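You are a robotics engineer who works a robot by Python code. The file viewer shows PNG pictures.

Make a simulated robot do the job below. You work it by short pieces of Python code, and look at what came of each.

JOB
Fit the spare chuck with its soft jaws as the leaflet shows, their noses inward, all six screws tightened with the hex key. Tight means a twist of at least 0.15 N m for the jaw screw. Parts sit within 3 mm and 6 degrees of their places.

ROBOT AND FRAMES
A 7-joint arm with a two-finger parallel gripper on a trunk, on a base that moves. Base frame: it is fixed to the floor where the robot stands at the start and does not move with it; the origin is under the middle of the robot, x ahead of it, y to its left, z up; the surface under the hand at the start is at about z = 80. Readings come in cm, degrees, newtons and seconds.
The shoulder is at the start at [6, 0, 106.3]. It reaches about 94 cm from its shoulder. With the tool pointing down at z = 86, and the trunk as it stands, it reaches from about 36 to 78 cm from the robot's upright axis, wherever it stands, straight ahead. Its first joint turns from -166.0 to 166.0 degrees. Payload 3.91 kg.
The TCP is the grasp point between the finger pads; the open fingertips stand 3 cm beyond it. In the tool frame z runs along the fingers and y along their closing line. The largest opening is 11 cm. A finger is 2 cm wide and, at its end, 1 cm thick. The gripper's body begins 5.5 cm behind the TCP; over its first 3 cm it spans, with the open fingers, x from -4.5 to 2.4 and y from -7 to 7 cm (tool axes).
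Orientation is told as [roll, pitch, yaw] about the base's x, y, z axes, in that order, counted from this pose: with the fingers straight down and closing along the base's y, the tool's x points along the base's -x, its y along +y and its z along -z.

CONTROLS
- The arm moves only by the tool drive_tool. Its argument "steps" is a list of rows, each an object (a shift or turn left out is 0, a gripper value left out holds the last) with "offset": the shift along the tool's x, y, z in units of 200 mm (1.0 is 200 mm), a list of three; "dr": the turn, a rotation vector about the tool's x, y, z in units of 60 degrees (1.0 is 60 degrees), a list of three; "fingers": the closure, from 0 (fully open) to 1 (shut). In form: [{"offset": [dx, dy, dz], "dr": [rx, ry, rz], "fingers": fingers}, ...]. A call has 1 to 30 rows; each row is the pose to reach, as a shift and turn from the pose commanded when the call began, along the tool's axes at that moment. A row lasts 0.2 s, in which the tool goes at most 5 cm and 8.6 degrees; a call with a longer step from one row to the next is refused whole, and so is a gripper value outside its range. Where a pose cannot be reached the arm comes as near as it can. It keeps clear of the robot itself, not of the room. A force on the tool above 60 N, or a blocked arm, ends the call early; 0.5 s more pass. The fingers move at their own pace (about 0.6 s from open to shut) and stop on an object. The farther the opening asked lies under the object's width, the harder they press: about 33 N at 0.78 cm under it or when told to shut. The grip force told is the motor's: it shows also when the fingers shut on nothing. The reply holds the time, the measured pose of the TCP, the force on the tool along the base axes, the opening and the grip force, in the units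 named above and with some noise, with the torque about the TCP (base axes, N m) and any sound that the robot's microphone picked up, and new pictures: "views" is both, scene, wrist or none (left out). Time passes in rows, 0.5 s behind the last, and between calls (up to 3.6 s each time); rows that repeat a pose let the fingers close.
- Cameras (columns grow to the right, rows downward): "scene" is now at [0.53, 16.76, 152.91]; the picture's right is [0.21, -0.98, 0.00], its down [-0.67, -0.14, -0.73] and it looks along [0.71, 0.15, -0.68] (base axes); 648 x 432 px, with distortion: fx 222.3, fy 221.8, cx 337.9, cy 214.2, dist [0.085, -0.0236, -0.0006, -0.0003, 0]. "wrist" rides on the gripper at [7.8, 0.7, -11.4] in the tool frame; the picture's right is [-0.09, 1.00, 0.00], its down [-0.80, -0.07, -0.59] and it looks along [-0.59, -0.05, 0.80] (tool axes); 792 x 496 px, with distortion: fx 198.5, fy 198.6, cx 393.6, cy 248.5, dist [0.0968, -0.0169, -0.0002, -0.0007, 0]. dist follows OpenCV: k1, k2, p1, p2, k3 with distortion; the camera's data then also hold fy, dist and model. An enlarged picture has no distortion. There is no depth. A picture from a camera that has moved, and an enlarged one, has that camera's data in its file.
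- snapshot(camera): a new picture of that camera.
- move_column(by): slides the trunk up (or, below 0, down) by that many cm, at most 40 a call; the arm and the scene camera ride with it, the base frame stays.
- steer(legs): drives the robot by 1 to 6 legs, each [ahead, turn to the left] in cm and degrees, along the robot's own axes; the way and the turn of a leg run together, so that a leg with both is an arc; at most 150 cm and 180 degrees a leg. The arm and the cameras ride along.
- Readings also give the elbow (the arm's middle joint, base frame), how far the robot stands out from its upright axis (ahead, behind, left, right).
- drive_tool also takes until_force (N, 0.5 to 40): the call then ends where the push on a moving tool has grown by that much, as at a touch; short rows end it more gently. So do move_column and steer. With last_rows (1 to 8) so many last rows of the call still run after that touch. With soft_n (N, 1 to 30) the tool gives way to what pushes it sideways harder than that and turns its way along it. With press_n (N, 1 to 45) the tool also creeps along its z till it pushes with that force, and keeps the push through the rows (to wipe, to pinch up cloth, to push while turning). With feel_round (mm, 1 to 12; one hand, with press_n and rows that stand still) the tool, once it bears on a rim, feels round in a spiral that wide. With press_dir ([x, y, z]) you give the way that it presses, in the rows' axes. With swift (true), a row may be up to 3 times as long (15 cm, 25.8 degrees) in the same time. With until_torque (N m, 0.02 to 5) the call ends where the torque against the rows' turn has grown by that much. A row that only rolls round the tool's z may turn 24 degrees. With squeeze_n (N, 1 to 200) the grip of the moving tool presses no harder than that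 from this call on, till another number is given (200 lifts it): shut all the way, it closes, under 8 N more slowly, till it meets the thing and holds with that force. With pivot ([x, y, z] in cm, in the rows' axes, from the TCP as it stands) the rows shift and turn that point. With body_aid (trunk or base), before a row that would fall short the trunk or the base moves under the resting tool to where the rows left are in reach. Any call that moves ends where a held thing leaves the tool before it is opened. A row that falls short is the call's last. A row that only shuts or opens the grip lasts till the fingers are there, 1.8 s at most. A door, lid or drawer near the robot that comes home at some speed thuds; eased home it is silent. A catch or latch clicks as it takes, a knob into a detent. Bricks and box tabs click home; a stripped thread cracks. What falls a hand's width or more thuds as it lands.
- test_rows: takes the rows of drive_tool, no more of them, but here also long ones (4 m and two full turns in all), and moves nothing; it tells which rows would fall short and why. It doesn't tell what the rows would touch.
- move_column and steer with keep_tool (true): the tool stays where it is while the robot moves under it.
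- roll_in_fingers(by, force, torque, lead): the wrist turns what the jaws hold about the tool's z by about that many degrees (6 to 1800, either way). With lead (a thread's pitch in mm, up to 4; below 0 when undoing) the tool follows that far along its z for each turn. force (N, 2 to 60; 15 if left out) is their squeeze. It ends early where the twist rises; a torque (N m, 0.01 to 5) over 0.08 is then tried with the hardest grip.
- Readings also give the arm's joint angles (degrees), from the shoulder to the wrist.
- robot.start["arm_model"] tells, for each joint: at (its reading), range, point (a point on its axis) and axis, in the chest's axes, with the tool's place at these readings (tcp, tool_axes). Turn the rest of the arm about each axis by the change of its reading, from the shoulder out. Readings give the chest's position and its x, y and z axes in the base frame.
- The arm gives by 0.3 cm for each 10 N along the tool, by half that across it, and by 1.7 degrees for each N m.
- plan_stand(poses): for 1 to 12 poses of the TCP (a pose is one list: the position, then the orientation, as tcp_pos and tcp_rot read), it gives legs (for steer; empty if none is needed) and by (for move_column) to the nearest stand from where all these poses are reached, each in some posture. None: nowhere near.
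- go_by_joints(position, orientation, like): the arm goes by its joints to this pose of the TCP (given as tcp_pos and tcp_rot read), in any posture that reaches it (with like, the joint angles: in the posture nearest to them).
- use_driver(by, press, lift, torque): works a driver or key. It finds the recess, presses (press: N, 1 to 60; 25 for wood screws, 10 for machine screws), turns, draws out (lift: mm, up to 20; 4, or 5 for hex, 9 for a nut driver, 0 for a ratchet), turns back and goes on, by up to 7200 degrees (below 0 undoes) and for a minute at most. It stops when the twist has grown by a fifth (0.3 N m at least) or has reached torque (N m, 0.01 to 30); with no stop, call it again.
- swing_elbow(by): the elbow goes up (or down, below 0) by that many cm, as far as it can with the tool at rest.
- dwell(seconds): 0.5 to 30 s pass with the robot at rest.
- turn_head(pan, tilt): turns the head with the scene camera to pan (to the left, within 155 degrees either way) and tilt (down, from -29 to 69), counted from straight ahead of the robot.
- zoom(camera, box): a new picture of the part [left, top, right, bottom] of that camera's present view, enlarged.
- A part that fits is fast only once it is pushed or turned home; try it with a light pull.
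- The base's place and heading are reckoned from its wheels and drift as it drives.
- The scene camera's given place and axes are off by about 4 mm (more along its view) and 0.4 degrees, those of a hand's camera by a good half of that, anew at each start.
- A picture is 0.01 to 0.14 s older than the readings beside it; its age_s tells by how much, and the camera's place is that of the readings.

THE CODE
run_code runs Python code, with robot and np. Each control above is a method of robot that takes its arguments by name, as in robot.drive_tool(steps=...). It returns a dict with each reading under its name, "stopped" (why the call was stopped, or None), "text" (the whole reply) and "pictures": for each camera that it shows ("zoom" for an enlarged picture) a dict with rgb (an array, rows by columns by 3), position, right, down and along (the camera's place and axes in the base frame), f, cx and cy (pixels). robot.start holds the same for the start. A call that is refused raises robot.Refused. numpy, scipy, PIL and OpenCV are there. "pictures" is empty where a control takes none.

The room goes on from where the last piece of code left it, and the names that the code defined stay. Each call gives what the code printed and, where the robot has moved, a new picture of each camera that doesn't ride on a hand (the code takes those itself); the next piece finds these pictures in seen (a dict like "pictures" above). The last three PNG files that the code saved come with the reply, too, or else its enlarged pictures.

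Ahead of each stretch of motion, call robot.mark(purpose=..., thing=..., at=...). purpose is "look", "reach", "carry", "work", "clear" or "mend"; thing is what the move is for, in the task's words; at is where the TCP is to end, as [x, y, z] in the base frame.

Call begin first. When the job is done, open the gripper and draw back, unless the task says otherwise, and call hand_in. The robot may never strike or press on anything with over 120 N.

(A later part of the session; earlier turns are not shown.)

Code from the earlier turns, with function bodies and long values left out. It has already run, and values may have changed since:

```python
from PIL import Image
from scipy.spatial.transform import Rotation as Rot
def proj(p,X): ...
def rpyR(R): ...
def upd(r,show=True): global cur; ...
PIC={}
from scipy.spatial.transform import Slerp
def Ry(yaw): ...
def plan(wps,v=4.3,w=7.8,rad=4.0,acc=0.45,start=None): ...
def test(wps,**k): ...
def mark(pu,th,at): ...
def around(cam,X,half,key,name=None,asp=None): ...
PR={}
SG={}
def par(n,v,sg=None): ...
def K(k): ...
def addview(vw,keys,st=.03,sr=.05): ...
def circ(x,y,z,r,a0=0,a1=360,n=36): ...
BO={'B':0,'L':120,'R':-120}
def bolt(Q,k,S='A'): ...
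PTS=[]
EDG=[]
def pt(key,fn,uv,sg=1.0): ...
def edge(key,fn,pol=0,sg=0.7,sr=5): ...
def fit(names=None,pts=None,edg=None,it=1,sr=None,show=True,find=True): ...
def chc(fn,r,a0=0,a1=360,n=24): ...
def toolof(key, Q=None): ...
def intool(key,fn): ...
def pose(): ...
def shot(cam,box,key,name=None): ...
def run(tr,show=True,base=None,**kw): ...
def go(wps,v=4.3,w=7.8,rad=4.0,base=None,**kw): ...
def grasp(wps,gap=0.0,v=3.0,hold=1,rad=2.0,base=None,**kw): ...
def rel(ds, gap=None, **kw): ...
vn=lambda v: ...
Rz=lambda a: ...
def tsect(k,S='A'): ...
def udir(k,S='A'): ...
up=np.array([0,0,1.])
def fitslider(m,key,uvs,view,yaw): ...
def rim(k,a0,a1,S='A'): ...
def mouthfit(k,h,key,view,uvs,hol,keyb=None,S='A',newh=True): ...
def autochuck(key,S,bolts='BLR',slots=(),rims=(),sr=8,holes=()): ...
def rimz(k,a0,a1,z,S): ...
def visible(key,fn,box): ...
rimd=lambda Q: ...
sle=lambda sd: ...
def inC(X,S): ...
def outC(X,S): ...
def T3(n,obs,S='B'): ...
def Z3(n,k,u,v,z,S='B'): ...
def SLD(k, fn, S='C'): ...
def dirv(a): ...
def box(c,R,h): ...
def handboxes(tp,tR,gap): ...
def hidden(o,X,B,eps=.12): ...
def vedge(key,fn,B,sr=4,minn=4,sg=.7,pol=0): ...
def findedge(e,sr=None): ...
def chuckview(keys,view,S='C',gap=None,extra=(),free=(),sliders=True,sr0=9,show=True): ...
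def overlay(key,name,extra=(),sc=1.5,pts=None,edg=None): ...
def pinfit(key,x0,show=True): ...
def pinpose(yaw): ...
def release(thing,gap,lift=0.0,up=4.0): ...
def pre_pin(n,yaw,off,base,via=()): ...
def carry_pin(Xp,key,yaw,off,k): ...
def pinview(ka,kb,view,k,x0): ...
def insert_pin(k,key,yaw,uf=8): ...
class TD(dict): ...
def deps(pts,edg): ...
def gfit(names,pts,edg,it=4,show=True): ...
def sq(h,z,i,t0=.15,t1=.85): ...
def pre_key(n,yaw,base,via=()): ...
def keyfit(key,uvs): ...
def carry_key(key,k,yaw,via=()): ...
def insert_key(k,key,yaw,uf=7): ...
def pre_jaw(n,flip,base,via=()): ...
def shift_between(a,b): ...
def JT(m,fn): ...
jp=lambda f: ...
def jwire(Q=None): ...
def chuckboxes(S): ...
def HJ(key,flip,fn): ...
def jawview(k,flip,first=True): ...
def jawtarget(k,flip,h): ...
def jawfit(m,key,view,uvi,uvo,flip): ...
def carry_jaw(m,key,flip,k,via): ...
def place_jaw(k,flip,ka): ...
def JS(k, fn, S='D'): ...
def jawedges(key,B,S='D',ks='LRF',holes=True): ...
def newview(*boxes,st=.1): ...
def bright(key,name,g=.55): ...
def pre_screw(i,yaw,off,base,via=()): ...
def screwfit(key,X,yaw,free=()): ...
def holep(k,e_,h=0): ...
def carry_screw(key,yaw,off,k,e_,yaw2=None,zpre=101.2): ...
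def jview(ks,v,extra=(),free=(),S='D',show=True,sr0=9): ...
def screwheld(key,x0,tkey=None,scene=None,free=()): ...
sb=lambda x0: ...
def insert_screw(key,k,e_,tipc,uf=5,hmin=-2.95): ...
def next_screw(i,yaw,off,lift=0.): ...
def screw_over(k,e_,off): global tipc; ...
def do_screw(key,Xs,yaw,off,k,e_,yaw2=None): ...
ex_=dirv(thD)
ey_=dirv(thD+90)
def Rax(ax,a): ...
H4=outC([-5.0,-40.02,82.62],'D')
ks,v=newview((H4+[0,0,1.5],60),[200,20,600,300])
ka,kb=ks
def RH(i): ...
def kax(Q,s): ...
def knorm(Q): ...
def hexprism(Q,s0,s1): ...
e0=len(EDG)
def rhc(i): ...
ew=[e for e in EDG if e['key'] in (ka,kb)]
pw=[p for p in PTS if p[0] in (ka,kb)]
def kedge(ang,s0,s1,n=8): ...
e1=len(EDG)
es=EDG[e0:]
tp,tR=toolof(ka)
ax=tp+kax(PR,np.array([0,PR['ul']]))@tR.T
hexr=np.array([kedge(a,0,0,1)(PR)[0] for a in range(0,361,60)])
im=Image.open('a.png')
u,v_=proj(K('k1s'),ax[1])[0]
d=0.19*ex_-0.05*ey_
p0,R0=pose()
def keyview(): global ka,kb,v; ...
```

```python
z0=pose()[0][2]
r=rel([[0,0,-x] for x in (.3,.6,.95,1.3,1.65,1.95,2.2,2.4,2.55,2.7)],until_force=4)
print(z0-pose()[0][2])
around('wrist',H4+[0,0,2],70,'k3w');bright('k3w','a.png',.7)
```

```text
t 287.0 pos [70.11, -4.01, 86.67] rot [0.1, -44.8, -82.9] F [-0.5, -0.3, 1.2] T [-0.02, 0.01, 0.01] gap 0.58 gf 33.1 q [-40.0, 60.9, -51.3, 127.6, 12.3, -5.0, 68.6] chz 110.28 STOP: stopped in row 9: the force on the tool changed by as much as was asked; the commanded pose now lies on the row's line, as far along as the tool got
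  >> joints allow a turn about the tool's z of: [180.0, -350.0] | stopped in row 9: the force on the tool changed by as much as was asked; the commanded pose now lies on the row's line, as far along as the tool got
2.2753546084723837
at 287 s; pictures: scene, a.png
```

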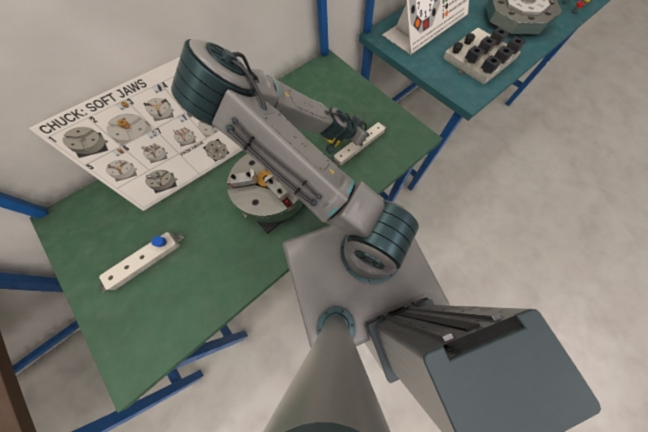

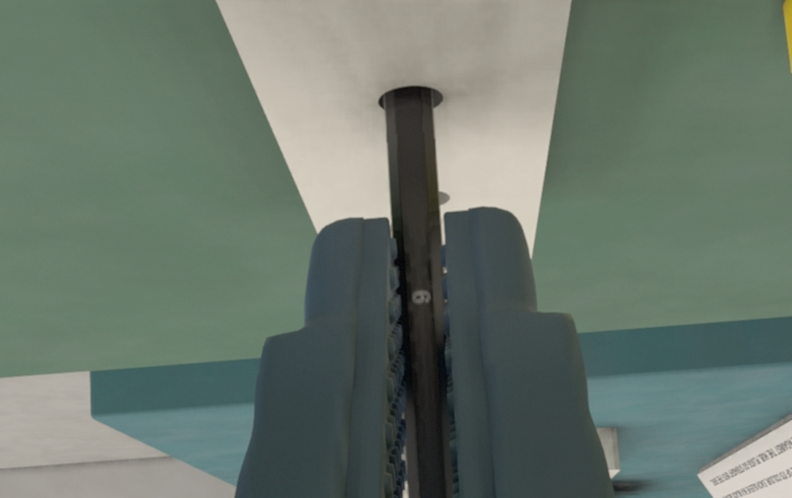

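```python
STAND=pose();print(STAND[0],rpyR(STAND[1]))
p,R=STAND
Rg=Ry(PR['thD'])
top=H4.copy();top[2]=89.95
w1=p-4*R[:,2]
w2=np.array([*(H4+4.5*ey_)[:2],96.5]);Rm=Slerp([0,1],Rot.from_matrix([R,Rg]))([.45]).as_matrix()[0]
w3=np.array([*(H4+.5*ex_)[:2],95.5])
WP=[(w1,R,3.0),(w2,Rm,3.0),(w3,Rg,3.0)]
test(WP)
tr=plan(WP)
# clearance of finger tips to the key (long and short arm)
KP=np.vstack([np.linspace([*H4[:2],82.5],[*H4[:2],90],16),np.linspace(top,top+3.6*ex_,8)])
for pp_,RR_,g in tr:
    L=(KP-pp_)@RR_
    dmin=min(np.linalg.norm(np.maximum(np.abs(L-c)-h,0),axis=1).min() for c,h in (([0,2.1,-1.25],[1,.7,4.25]),([0,-2.1,-1.25],[1,.7,4.25]),([-1.05,0,-7],[3.45,7,1.5])))
    print(np.round(inC(pp_,'D'),1),np.round(rpyR(RR_)),round(dmin,1))
```

```text
[70.07 -4.1  86.85] [  0.33 -44.86 -83.08]
16 rows: every row is in reach
[ -4.9 -37.1  88.1] [  0. -45. -83.] 1.3
[ -5.  -35.8  90.2] [ -1. -44. -80.] 1.8
[ -5.  -35.6  91.3] [ -4. -41. -71.] 1.8
[ -5.  -35.6  92.4] [ -7. -38. -63.] 1.8
[ -5.  -35.6  93.6] [ -8. -34. -56.] 2.4
[ -5.  -35.6  94.7] [ -9. -31. -49.] 3.2
[ -5.  -35.8  95.5] [-10. -27. -42.] 3.7
[ -4.9 -36.2  95.9] [-10. -23. -36.] 3.8
[ -4.9 -36.6  96. ] [-10. -19. -30.] 3.7
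[ -4.8 -37.1  96.1] [ -9. -16. -23.] 3.6
[ -4.8 -37.6  96. ] [ -8. -12. -17.] 3.3
[ -4.7 -38.2  95.9] [ -6.  -9. -11.] 3.0
[ -4.6 -38.9  95.8] [-4. -6. -5.] 2.9
[ -4.6 -39.4  95.6] [-2. -3.  1.] 2.8
[ -4.5 -39.8  95.5] [-1. -1.  5.] 2.8
[ -4.5 -40.   95.5] [-0.  0.  7.] 2.9
at 287 s; pictures: scene
```

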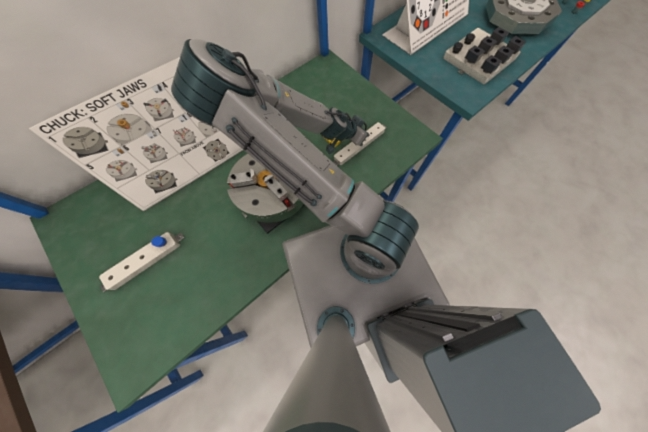

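```python
mark('clear','hex key',w1)
run([(STAND[0],STAND[1],3.0)],base=STAND)
around('wrist',H4+[0,0,4],110,'k4w');bright('k4w','a.png',.7)
```

```text
t 287.6 pos [70.11, -4.0, 86.66] rot [0.0, -44.8, -82.9] F [-0.6, 0.3, -0.3] T [0.0, 0.02, 0.0] gap 2.98 gf 0.1 q [-40.0, 61.0, -51.3, 127.6, 12.3, -5.0, 68.6] chz 110.28 STOP: None
  >> mean force: [0.28, 0.24, 0.54] | joints allow a turn about the tool's z of: [180.0, -350.0]
at 288 s; pictures: scene, a.png
```

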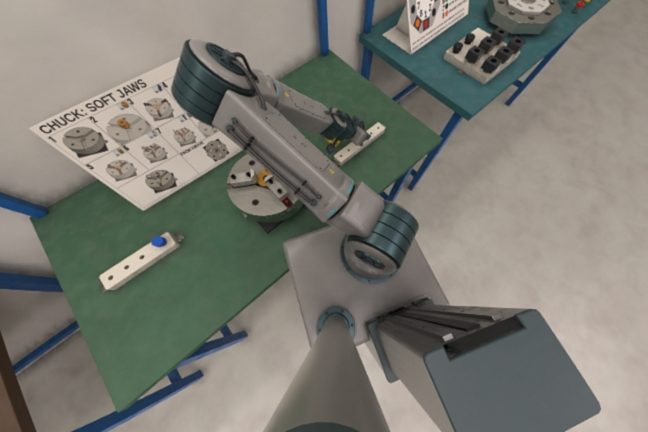

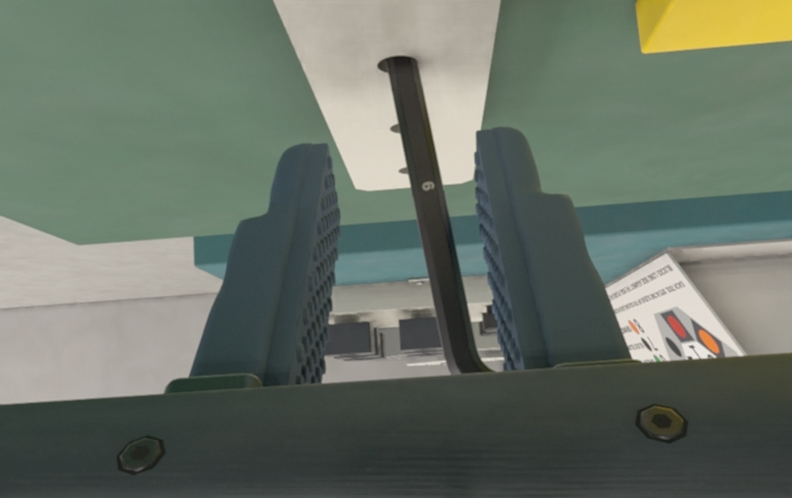

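```python
Hc=np.atleast_2d(RH(4)(PR))[0];print(Hc,inC(Hc,'D'))
# standing key: point on its axis at the rack top (chuck-frame offsets from hole), leans, roll
par('qx',.1,.05);par('qy',0,.06);par('qa',6.5,3);par('qb',0,3);par('qc',0,8);par('ql',7.45,.15)
def qframe(Q):
    a,b,c=np.radians([Q['qa'],Q['qb'],Q['qc']])
    z=np.tan(a)*ex_+np.tan(b)*ey_+up;z/=np.linalg.norm(z)
    x=np.cos(c)*ex_+np.sin(c)*ey_;x=x-z*(x@z);x/=np.linalg.norm(x);y=np.cross(z,x)
    return Hc+Q['qx']*ex_+Q['qy']*ey_,np.c_[x,y,z]
def qlong(ang,s0,s1,n=12):
    def g(Q):
        o,R=qframe(Q);L=np.c_[np.full(n,.346*np.cos(np.radians(ang))),np.full(n,.346*np.sin(np.radians(ang))),np.linspace(s0,s1,n)]
        return o+L@R.T
    return g
def qshort(ang,s0,s1,n=8):
    def g(Q):
        o,R=qframe(Q);L=np.c_[np.linspace(s0,s1,n),np.full(n,.346*np.sin(np.radians(ang))),np.full(n,Q['ql']+.346*np.cos(np.radians(ang)))]
        return o+L@R.T
    return g
(ks,vq)=newview((H4+[0,0,4],110),[0,0,792,496]);kq=ks[0]
eq0=len(EDG)
for k_,ii in((ks[1],[2,3]),):
    for i in ii: vedge(k_,rhc(i),[],sr=4)
edge(kq,lambda Q:circ(Hc[0],Hc[1],Hc[2],Q['rhr'],PR['thD']+45,PR['thD']+200,14),sr=3)
fit(vn(vq),pts=[],edg=EDG[eq0:],it=3,sr=8)
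edge(kq,qlong(0,.4,6.2),sr=4);edge(kq,qlong(180,.4,6.2),sr=4)
fit(['qx','qa'],pts=[],edg=EDG[-2:],it=3,sr=10)
eq1=len(EDG)
overlay(kq,'a.png',[qshort(0,0,3.3)(PR),qshort(180,0,3.3)(PR)],sc=1.3)
around('scene',H4+[0,0,4],38,'k4s');bright('k4s','b.png',.7)
```

```text
[70.2  -5.61 82.51] [ -4.98 -39.95  82.51]
rms 0.37 n 86

rms 0.99 n 24
qx=0.097±0.009  qa=6.771±0.134
at 288 s; pictures: a.png, b.png
```

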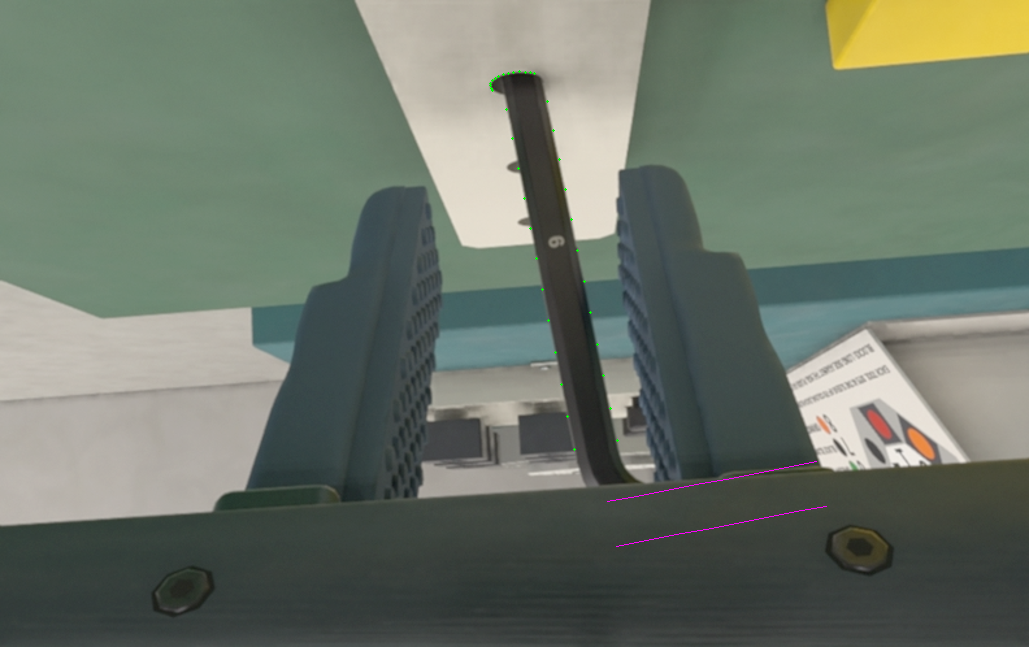

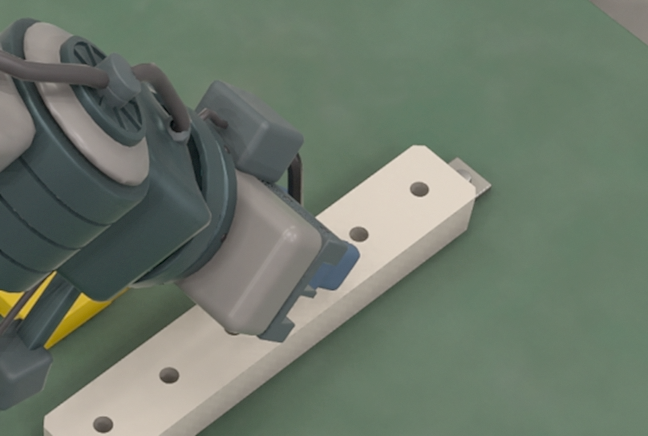

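```python
def qgrip(h):
    o,R=qframe(PR);return o+(PR['ql']+h)*R[:,2],R@np.diag([-1,1,-1.])
pg,Rg=qgrip(4.6)
p,R=STAND
Rm=Slerp([0,1],Rot.from_matrix([R,Rg]))([.45]).as_matrix()[0]
w2=np.array([*(H4+4.2*ey_+.6*ex_)[:2],96.0])
WP=[(w1,R,3.0),(w2,Rm,3.0),(pg,Rg,3.0)]
print(pg,rpyR(Rg))
mark('reach','hex key',qgrip(0)[0])
go(WP)
(ks2,vq2)=newview((Hc+[0,0,4],70),[0,0,792,496]);bright(ks2[0],'a.png',.7);bright(ks2[1],'b.png',.7)
around('scene',H4+[0,0,5],38,'k5s');bright('k5s','c.png',.7)
```

```text
[71.7  -5.43 94.48] [0.   6.77 6.89]
t 291.2 pos [71.72, -5.42, 94.45] rot [-0.1, 6.9, 6.9] F [0.2, -0.8, -0.3] T [-0.02, 0.0, 0.0] gap 2.98 gf 0.0 q [25.4, 35.2, 8.9, 105.4, -13.4, 46.0, -29.0] chz 110.28 STOP: None
  >> joints allow a turn about the tool's z of: [260.0, -180.0]
at 291 s; pictures: scene, a.png, b.png, c.png
```

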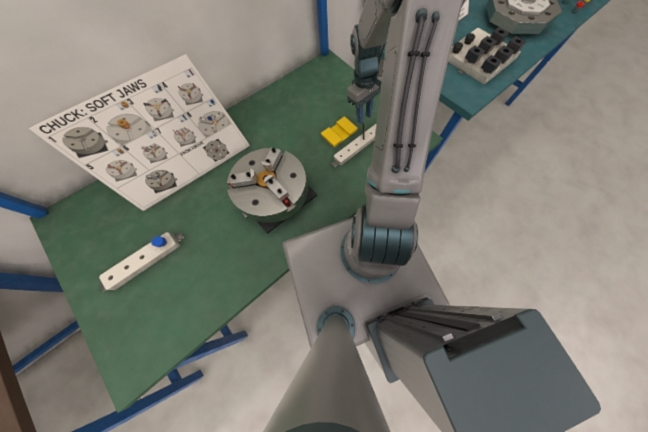

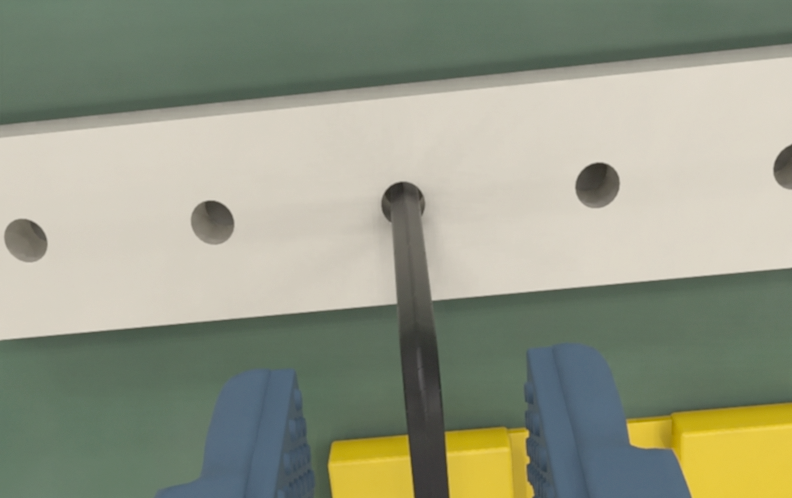

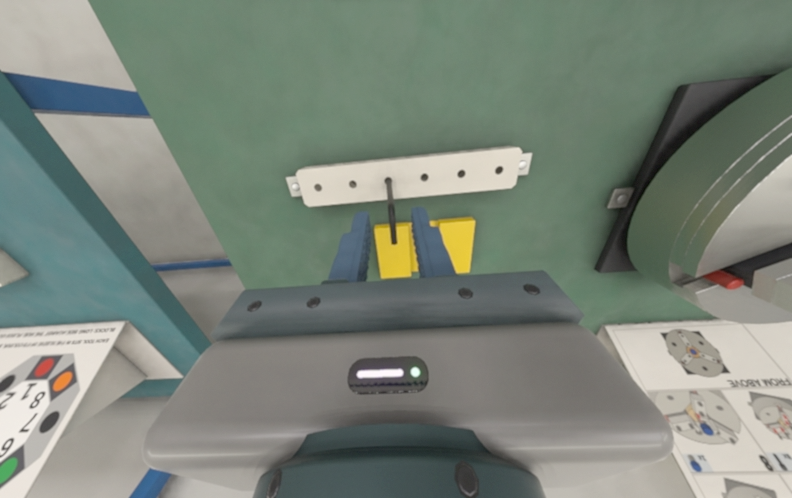

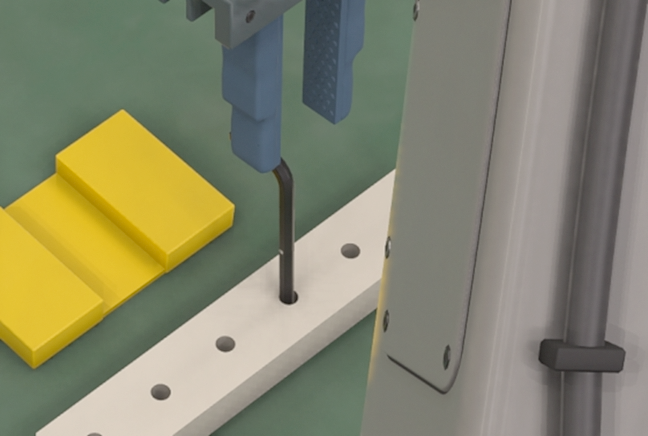

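```python
k2=ks2[0]
shot('wrist',[330,160,460,260],'D_q3');PIC['D_q3']['view']=vq2;k3='D_q3'
e2=len(EDG)
for k_,ii in((ks2[1],[1,2,3,5,6]),(k2,[3,5,6])):
    for i in ii: vedge(k_,rhc(i),[],sr=4)
fit(vn(vq2),pts=[],edg=EDG[e2:],it=3,sr=9)
print({n:round(PR[n],3) for n in vn(vq2)})
addview('v_k5s',['k5s'],.3,.3);e3=len(EDG)
for i in (2,3,5): edge('k5s',rhc(i),sr=4)
fit(vn('v_k5s'),pts=[],edg=EDG[e3:],it=3,sr=10)
e4=len(EDG)
for k_ in (k2,k3):
    edge(k_,qlong(120,.6,6.2),sr=4);edge(k_,qlong(240,.6,6.2),sr=4)
edge(k3,qshort(60,1.2,3.0),sr=4);edge(k3,qshort(-60,1.2,3.0),sr=4)
edge('k5s',qlong(240,.5,6.),sr=4);edge('k5s',qlong(60,.5,6.),sr=4)
fit(['qy','qb','qc'],pts=[],edg=EDG[e4:],it=3,sr=8)
fit(['qx','qa','qy','qb','qc']+vn(vq2)+vn('v_k5s')+vn(vq),pts=[],edg=EDG[eq0:],it=2)
ex=[qshort(0,0,3.3)(PR),qshort(180,0,3.3)(PR)]
overlay(k3,'a.png',ex,sc=1.3);overlay('k5s','b.png',ex,sc=1.5)
```

```text
rms 0.5 n 286

{'v_D55_tx': 0.103, 'v_D55_ty': -0.021, 'v_D55_tz': -0.041, 'v_D55_rx': 0.021, 'v_D55_ry': 0.043, 'v_D55_rz': 0.119}
rms 0.12 n 108

rms 1.58 n 75
qy=0.009±0.006  qb=1.528±0.087  qc=-11.461±0.257
rms 0.65 n 580
qx=0.106±0.011  qa=6.841±0.160  qy=0.007±0.008  qb=1.587±0.127  qc=-11.753±0.263
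at 291 s; pictures: a.png, b.png
```

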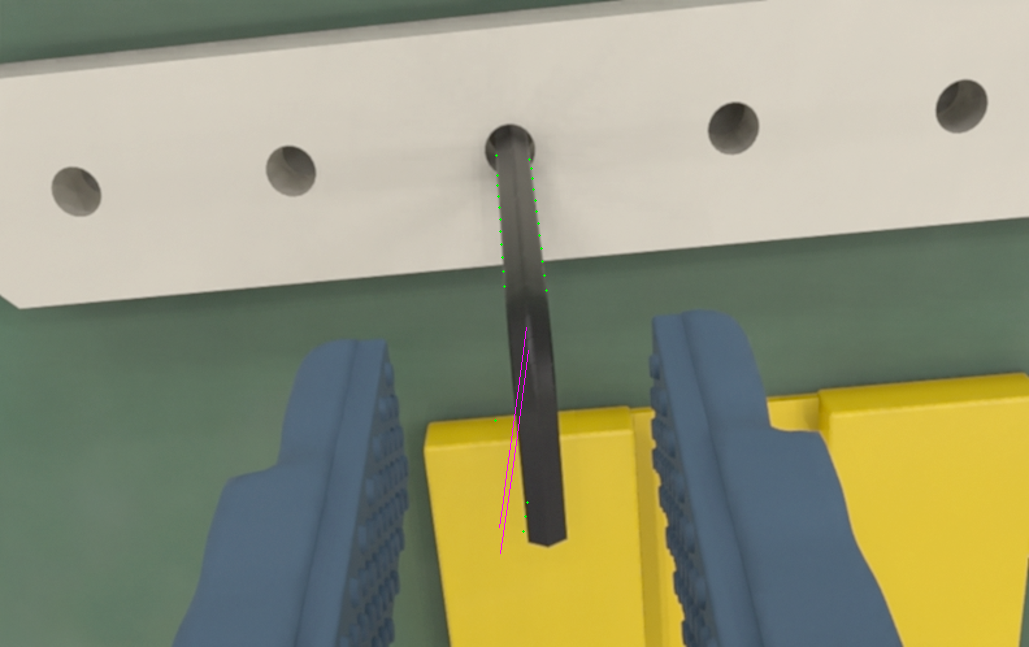

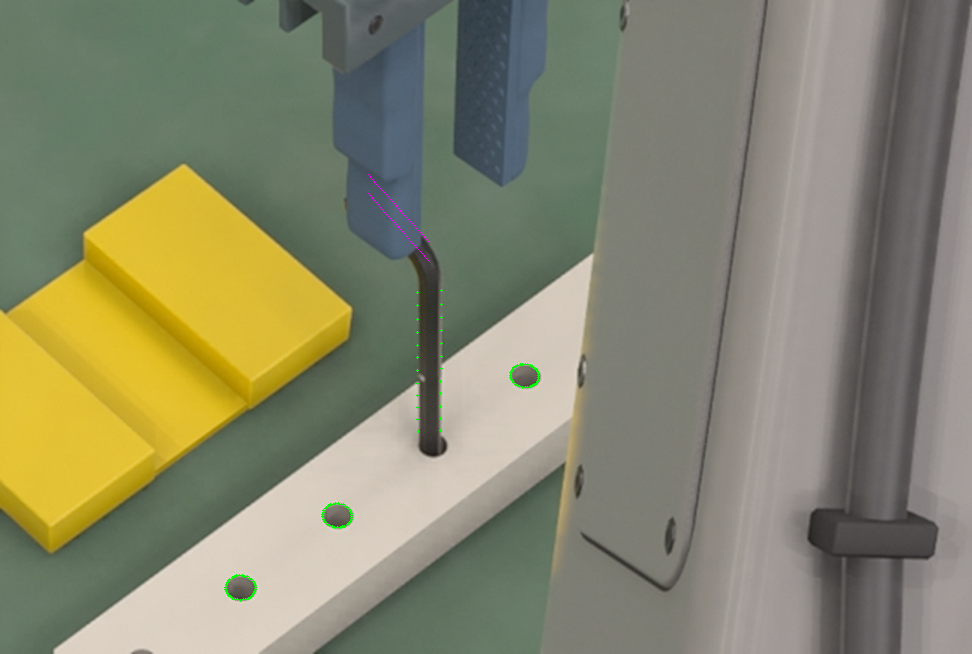

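```python
PR['qc']=0.0
for e in EDG[e4:]: e['sr']=3
fit(['qc'],pts=[],edg=EDG[e4+4:e4+6],it=3,sr=3)
fit(['qx','qa','qy','qb','qc']+vn(vq2)+vn('v_k5s')+vn(vq),pts=[],edg=EDG[eq0:],it=2)
ex=[qshort(0,0,3.3)(PR),qshort(180,0,3.3)(PR)]
overlay(k3,'a.png',ex,sc=1.3);overlay('k5s','b.png',ex,sc=1.5)
tp,tR=toolof(k2);o,Rk=qframe(PR)
bend=o+PR['ql']*Rk[:,2];tip=o-1.77*Rk[:,2]
print('bend in tool',(bend-tp)@tR,'tip',(tip-tp)@tR,'short dir',Rk[:,0]@tR)
print(tp-pose()[0])
```

```text
rms 1.24 n 16
qc=0.649±0.100
rms 0.62 n 589
qx=0.102±0.012  qa=6.926±0.170  qy=0.033±0.008  qb=1.609±0.124  qc=-0.239±0.175
bend in tool [-0.1   0.09  4.64] tip [-0.1  -0.17 13.85] short dir [-1. -0. -0.]
[-0.06  0.11  0.04]
at 291 s; pictures: a.png, b.png
```

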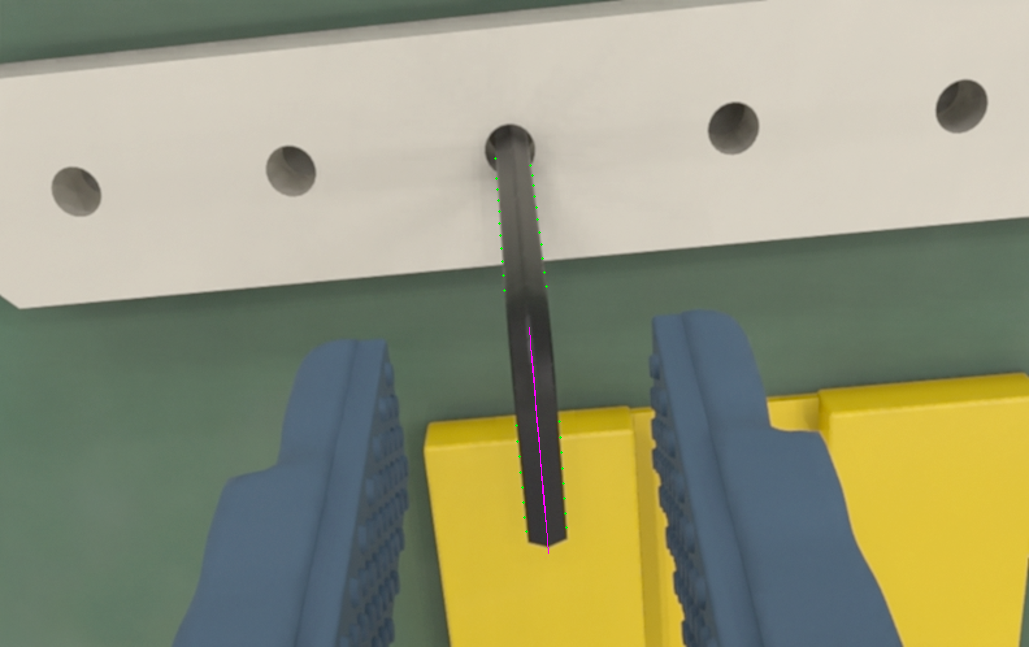

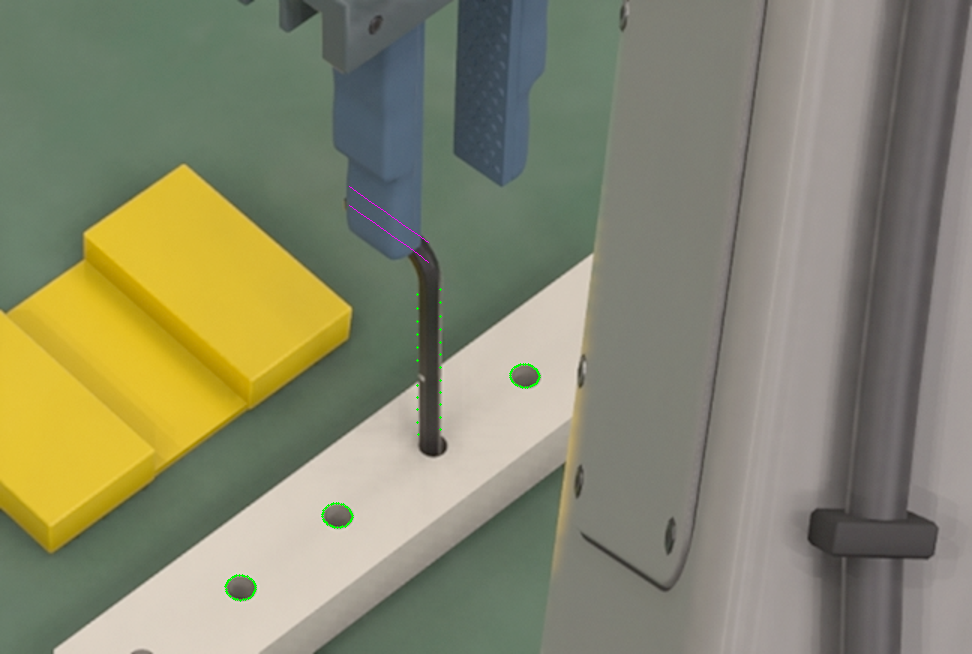

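```python
p0,R0=pose()
pe=p0+R0@np.array([-.10,-.09,5.4])
mark('reach','hex key',pe)
grasp([(pe,R0,3.0)],gap=0,v=2.2,base=(p0,R0))
GRIPV=pose()
(ks3,vq3)=newview((Hc+[0,0,2],50),[0,0,792,496]);bright(ks3[0],'a.png',.7)
around('scene',H4+[0,0,5],38,'k6s');bright('k6s','b.png',.7)
```

```text
t 293.0 pos [71.11, -5.58, 89.1] rot [-0.2, 6.9, 6.8] F [-0.2, -0.1, 0.4] T [0.0, 0.01, -0.03] gap 0.51 gf 33.0 q [24.7, 40.8, 7.3, 106.4, -15.0, 39.2, -27.8] chz 110.28 STOP: None
  >> mean force: [0.08, 0.21, -0.01] | joints allow a turn about the tool's z of: [260.0, -180.0]
at 293 s; pictures: scene, a.png, b.png
```

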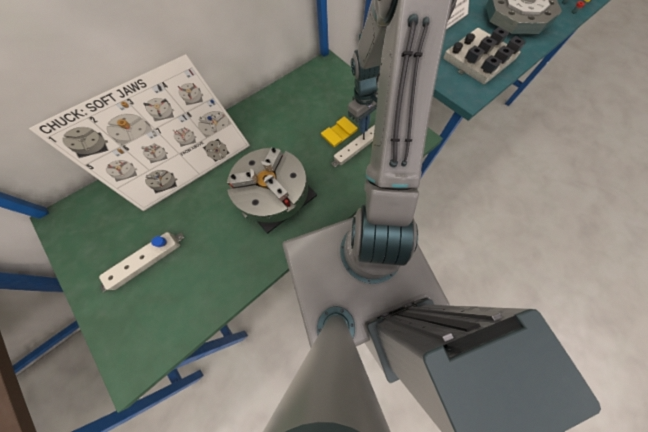

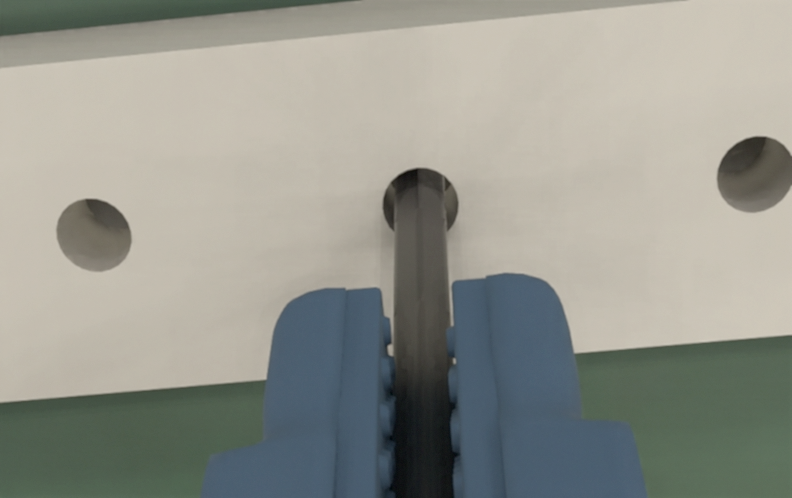

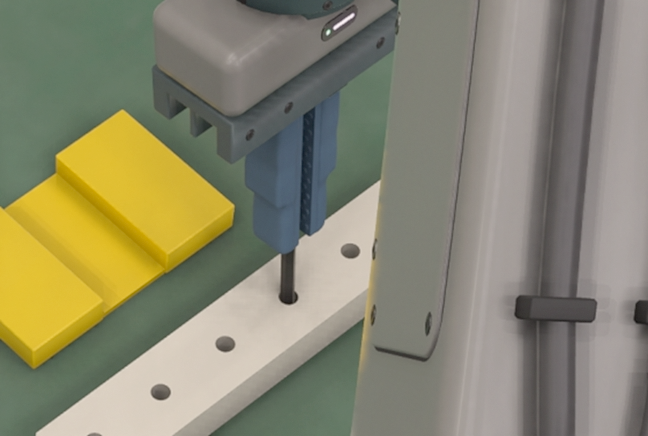

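```python
TZ=8.45
p0,R0=pose()
Rk0=Ry(PR['thD'])
S=holep('R',1);print(S,inC(S,'D'))
HT=95.05
tgt=np.array([S[0],S[1],HT+TZ+1.1])
w1=p0-5.5*R0[:,2]
w2=outC([-2.8,-35,103.5],'D');w3=tgt+[0,0,2.2]-1.0*ey_
WP=[(w1,R0),(w2,Rk0),(w3,Rk0),(tgt,Rk0)]
mark('carry','hex key',tgt-[0,0,.6])
go(WP,rad=3,base=(p0,R0))
(ks,v)=newview((np.array([S[0],S[1],95.5]),40),[200,60,600,310]);bright(ks[0],'a.png',.6);bright(ks[1],'b.png',.7)
around('scene',[S[0],S[1],96],30,'k7s');bright('k7s','c.png',.6)
```

```text
[75.54 27.88 93.77] [ 4.33 -7.34 93.77]
t 296.2 pos [75.24, 27.87, 104.6] rot [0.0, 0.0, 7.1] F [-0.6, 0.4, -0.2] T [0.03, -0.02, -0.02] gap 0.51 gf 32.9 q [-1.4, 18.4, 24.1, 114.3, -9.8, 49.1, 9.4] chz 110.33 STOP: None
  >> joints allow a turn about the tool's z of: [180.0, -230.0]
at 296 s; pictures: scene, a.png, b.png, c.png
```

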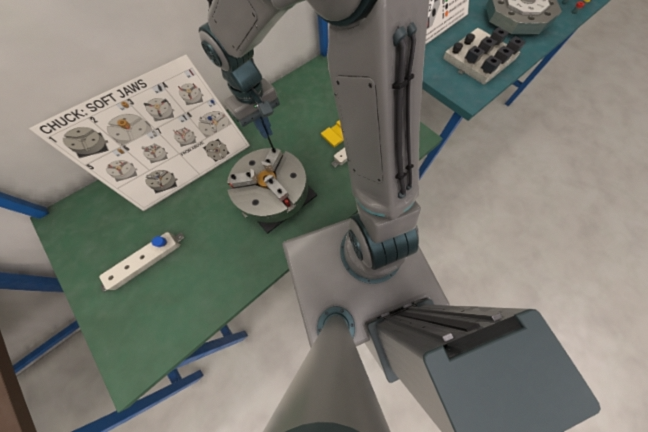

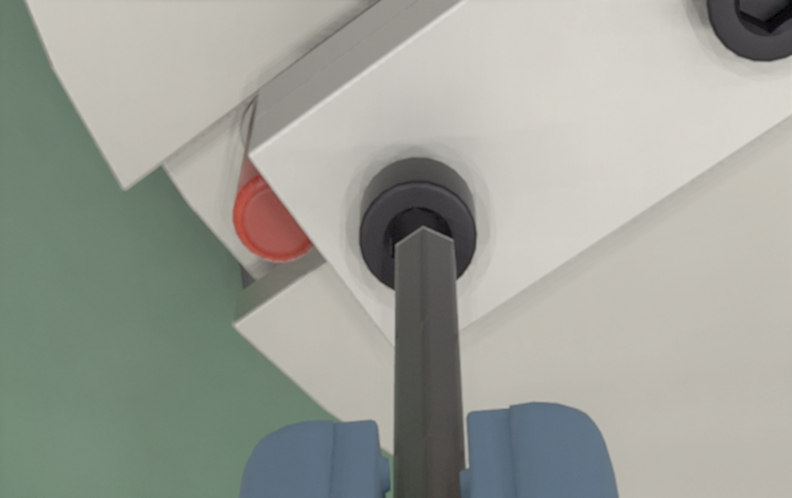

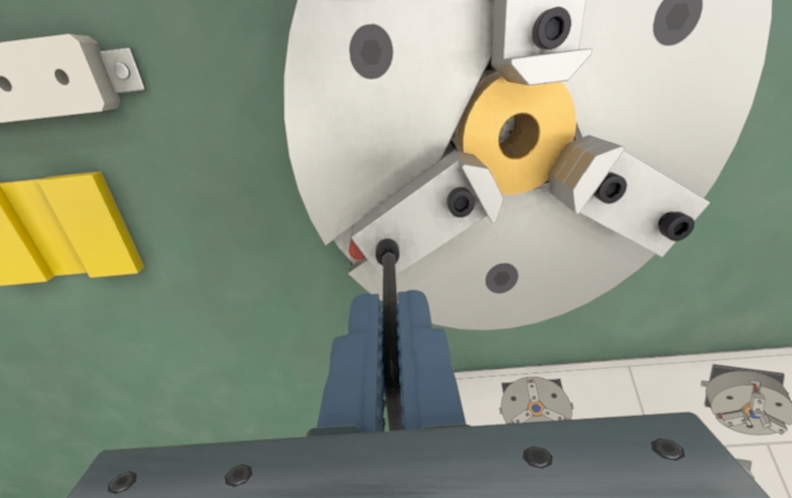

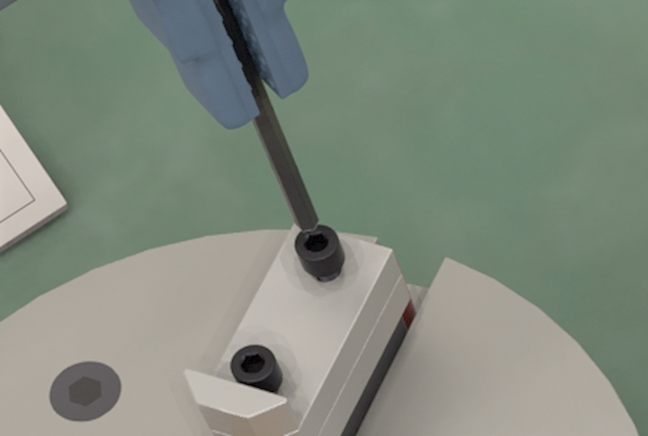

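```python
par('tx',0,.08);par('ty',0,.05);par('tz',8.45,.15);par('ta',0,.6);par('tb',0,.6)
def tk(ang,s0,s1,n=10,r=.346):
    # key's long arm in the tool frame: s measured back from the tip
    def f(Q):
        s=np.linspace(s0,s1,n)
        return np.c_[Q['tx']-s*np.radians(Q['ta'])+r*np.cos(np.radians(ang)),Q['ty']-s*np.radians(Q['tb'])+r*np.sin(np.radians(ang)),Q['tz']-s]
    return f
def tkend(a0,a1,n=4):
    return lambda Q:(lambda A,B:A+np.linspace(.2,.8,n)[:,None]*(B-A))(tk(a0,0,0,1)(Q),tk(a1,0,0,1)(Q))
tp,tR=toolof(ks[0])
keybox=box(tp+tR@np.array([0,0,4.2]),tR,np.array([.45,.45,4.4]))
ej=jview(ks,v,extra=[keybox])
ek=len(EDG);k0=ks[0]
edge(k0,intool(k0,tk(60,.3,4.8)),sr=4);edge(k0,intool(k0,tk(-60,.3,4.8)),sr=4)
pt(k0,intool(k0,tk(0,0,0,1)),(423,226.5));pt(k0,intool(k0,tk(60,0,0,1)),(452,240));pt(k0,intool(k0,tk(-60,0,0,1)),(395.5,245))
pk=PTS[-3:]
fit(['tx','ty','tz','ta','tb'],pts=pk,edg=EDG[ek:],it=3,sr=6)
par('sx',S[0],.15);par('sy',S[1],.15);par('sz',95.05,.15)
es=len(EDG)
yaw=rpyR(tR)[2]
edge(k0,lambda Q:circ(Q['sx'],Q['sy'],Q['sz'],Q['wr'],yaw+45,yaw+85,6),sr=4);edge(k0,lambda Q:circ(Q['sx'],Q['sy'],Q['sz'],Q['wr'],yaw-85,yaw-45,6),sr=4)
edge(k0,lambda Q:circ(Q['sx'],Q['sy'],Q['sz']-Q['wh'],Q['wr'],yaw+180-70,yaw+180+70,12),sr=4)
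fit(['sx','sy','sz'],pts=[],edg=EDG[es:],it=3,sr=9)
print(PR['wr'],PR['wh'])
tipW=intool(k0,tk(0,0,0,1,0))(PR)[0];print('tip-head',tipW-[PR['sx'],PR['sy'],PR['sz']],'head-hole',np.array([PR['sx'],PR['sy']])-S[:2])
overlay(k0,'a.png',[circ(PR['sx'],PR['sy'],PR['sz'],PR['wr'])],sc=1.3)
addview('v_k7s',['k7s'],.3,.3)
Bx=chuckboxes('D');e5=len(EDG)
jawedges('k7s',Bx,'D')
for k in BO: vedge('k7s',chc(lambda Q,k=k:bolt(Q,k,'D'),'rbh'),Bx)
overlay('k7s','b.png',[circ(PR['sx'],PR['sy'],PR['sz'],PR['wr']),np.vstack([intool(k0,tk(a,0,0,1))(PR) for a in range(0,361,60)])],sc=1.5)
```

```text
rms 0.55 n 227

rms 0.6 n 26
tx=0.035±0.034  ty=0.023±0.004  tz=8.423±0.090  ta=0.066±0.516  tb=0.094±0.070
rms 0.25 n 24
sx=75.518±0.018  sy=27.877±0.002  sz=94.994±0.050
0.65 0.7126705545935429
tip-head [-0.27  0.07  1.31] head-hole [-0.02 -0.  ]
at 296 s; pictures: a.png, b.png
```

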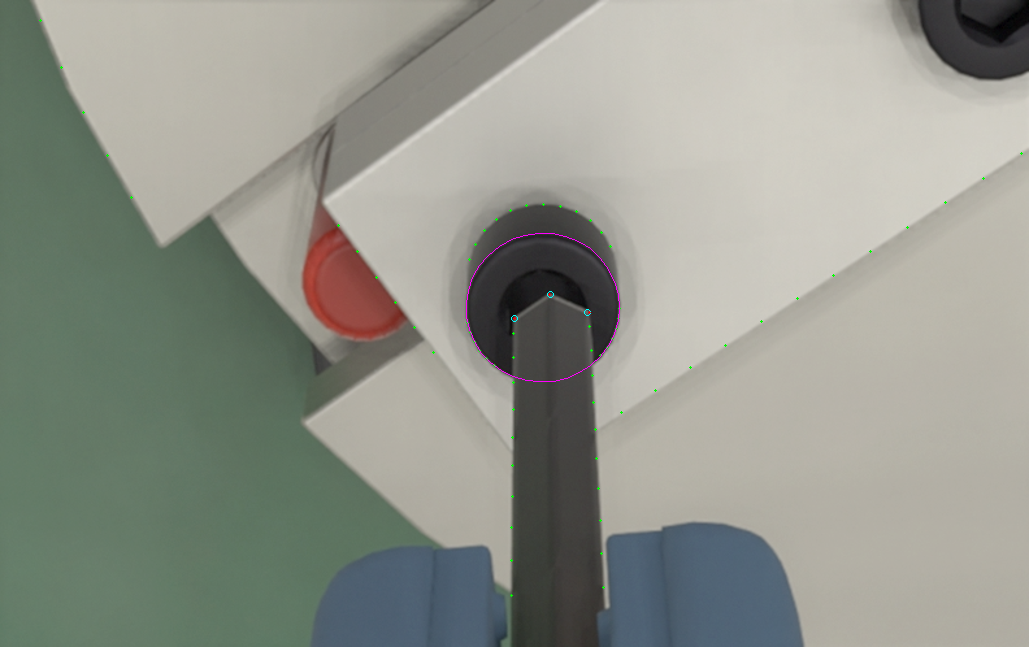

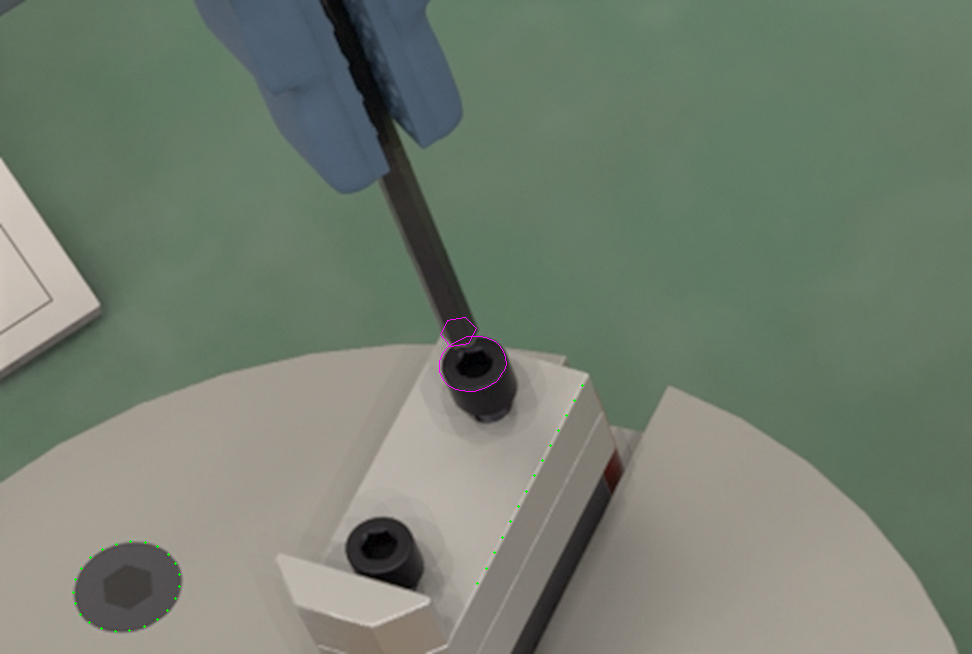

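```python
def aim(k,e_,sz=None,show=True,name='a.png'):
    global ks,v
    S=holep(k,e_);tp,tR=pose()
    (ks,v)=newview((np.array([S[0],S[1],95.3]),40),[200,60,600,310])
    keybox=box(tp+tR@np.array([0,0,4.2]),tR,np.array([.45,.45,4.4]))
    jview(ks,v,extra=[keybox],show=False);k0=ks[0]
    tp,tR=toolof(k0);ek=len(EDG)
    edge(k0,intool(k0,tk(60,.8,4.8)),sr=4);edge(k0,intool(k0,tk(-60,.8,4.8)),sr=4)
    fit(['ty','tb'],pts=[],edg=EDG[ek:],it=2,sr=6,show=False)
    tipW=intool(k0,tk(0,0,0,1,0))(PR)[0]
    hexr=np.vstack([intool(k0,tk(a,0,0,1))(PR) for a in range(0,361,60)])
    z=sz or 95.0
    overlay(k0,name,[circ(S[0],S[1],z,PR['wr']),hexr],sc=1.0)
    d=tipW-[S[0],S[1],z]
    print('tip-screw',d,'ty,tb',round(PR['ty'],3),round(PR['tb'],2),'rot',rpyR(tR));return d
d=np.array([.25,-.07,0])
mark('reach','jaw screw',pose()[0]+d+[0,0,-.75])
rel([d*.6+[0,0,-.25],d+[0,0,-.55],d+[0,0,-.75]],until_force=5)
d=aim('R',1)
```

```text
t 297.2 pos [75.41, 27.77, 103.96] rot [0.1, 0.0, 7.1] F [-0.5, 0.2, 0.0] T [0.04, -0.02, 0.03] gap 0.51 gf 33.2 q [-1.6, 19.4, 23.7, 114.3, -10.3, 48.2, 9.6] chz 110.33 STOP: None
  >> joints allow a turn about the tool's z of: [180.0, -230.0]
tip-screw [-0.01 -0.06  0.63] ty,tb 0.023 0.12 rot [ 0.04 -0.15  6.96]
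at 297 s; pictures: scene, a.png
```

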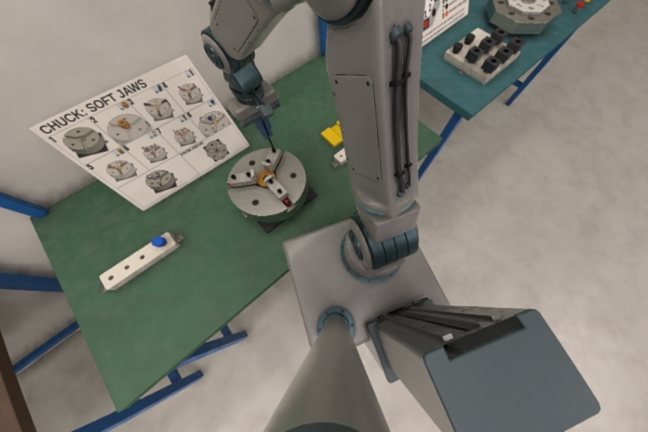

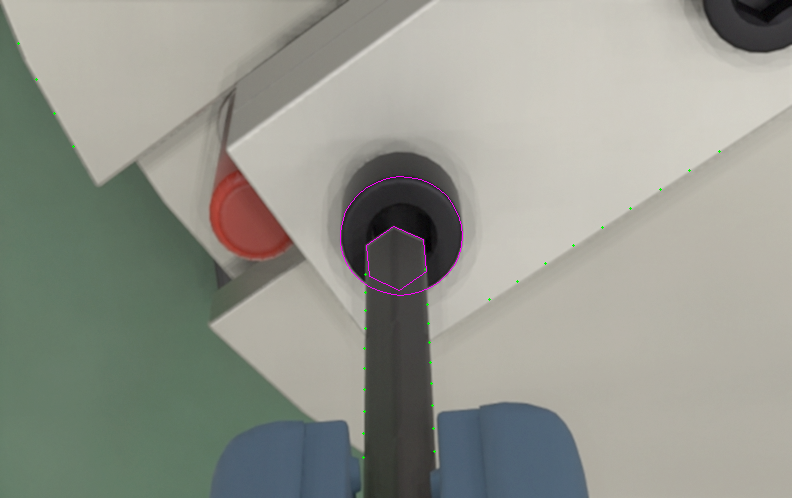

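```python
mark('work','jaw screw',pose()[0]+[0,0,-1.4])
r=upd(robot.use_driver(by=2600,press=10,lift=5,torque=0.3))
print(r['text'])
tp,tR=pose();print(tp+tR@[0,0,8.42],rpyR(tR))
around('scene',[S[0],S[1],96],30,'k8s');bright('k8s','b.png',.6)
around('wrist',[S[0],S[1],95],45,'k8w');bright('k8w','a.png',.6)
```

```text
t 360.9 pos [75.29, 27.91, 103.83] rot [0.1, 0.1, 171.9] F [0.9, -0.2, -0.2] T [0.0, 0.02, -0.01] gap 0.51 gf 33.0 q [-64.0, 26.2, -52.0, 114.6, 26.2, 51.5, 171.9] chz 110.27 STOP: None
  >> turned: 371.0
clock: 360.9
tcp_pos: [75.29, 27.91, 103.83]
tcp_rot: [0.1, 0.1, 171.9]
force: [0.9, -0.2, -0.2]
wrist_torque: [0.0, 0.02, -0.01]
finger_gap: 0.51
grasp_force: 33.0
joint angles: [-64.0, 26.2, -52.0, 114.6, 26.2, 51.5, 171.9]
elbow: [46.56, 34.47, 143.29]
trunk travel left (down, up): [-54.8, 6.2]
robot x, y, heading: [26.28, 23.61, -14.3]
stands out: [56.8, 25.5, 25.8, 25.8]
chest position: [26.18, 23.7, 110.27]
chest axes: [[0.9692, -0.2464, 0.0001], [0.2464, 0.9692, -0.0002], [0.0, 0.0002, 1.0]]
head pan, tilt: [-19.9, 68.7]
turned: 371.0
[75.39 27.82 95.34] [  0.1    0.08 171.88]
at 361 s; pictures: scene, b.png, a.png
```

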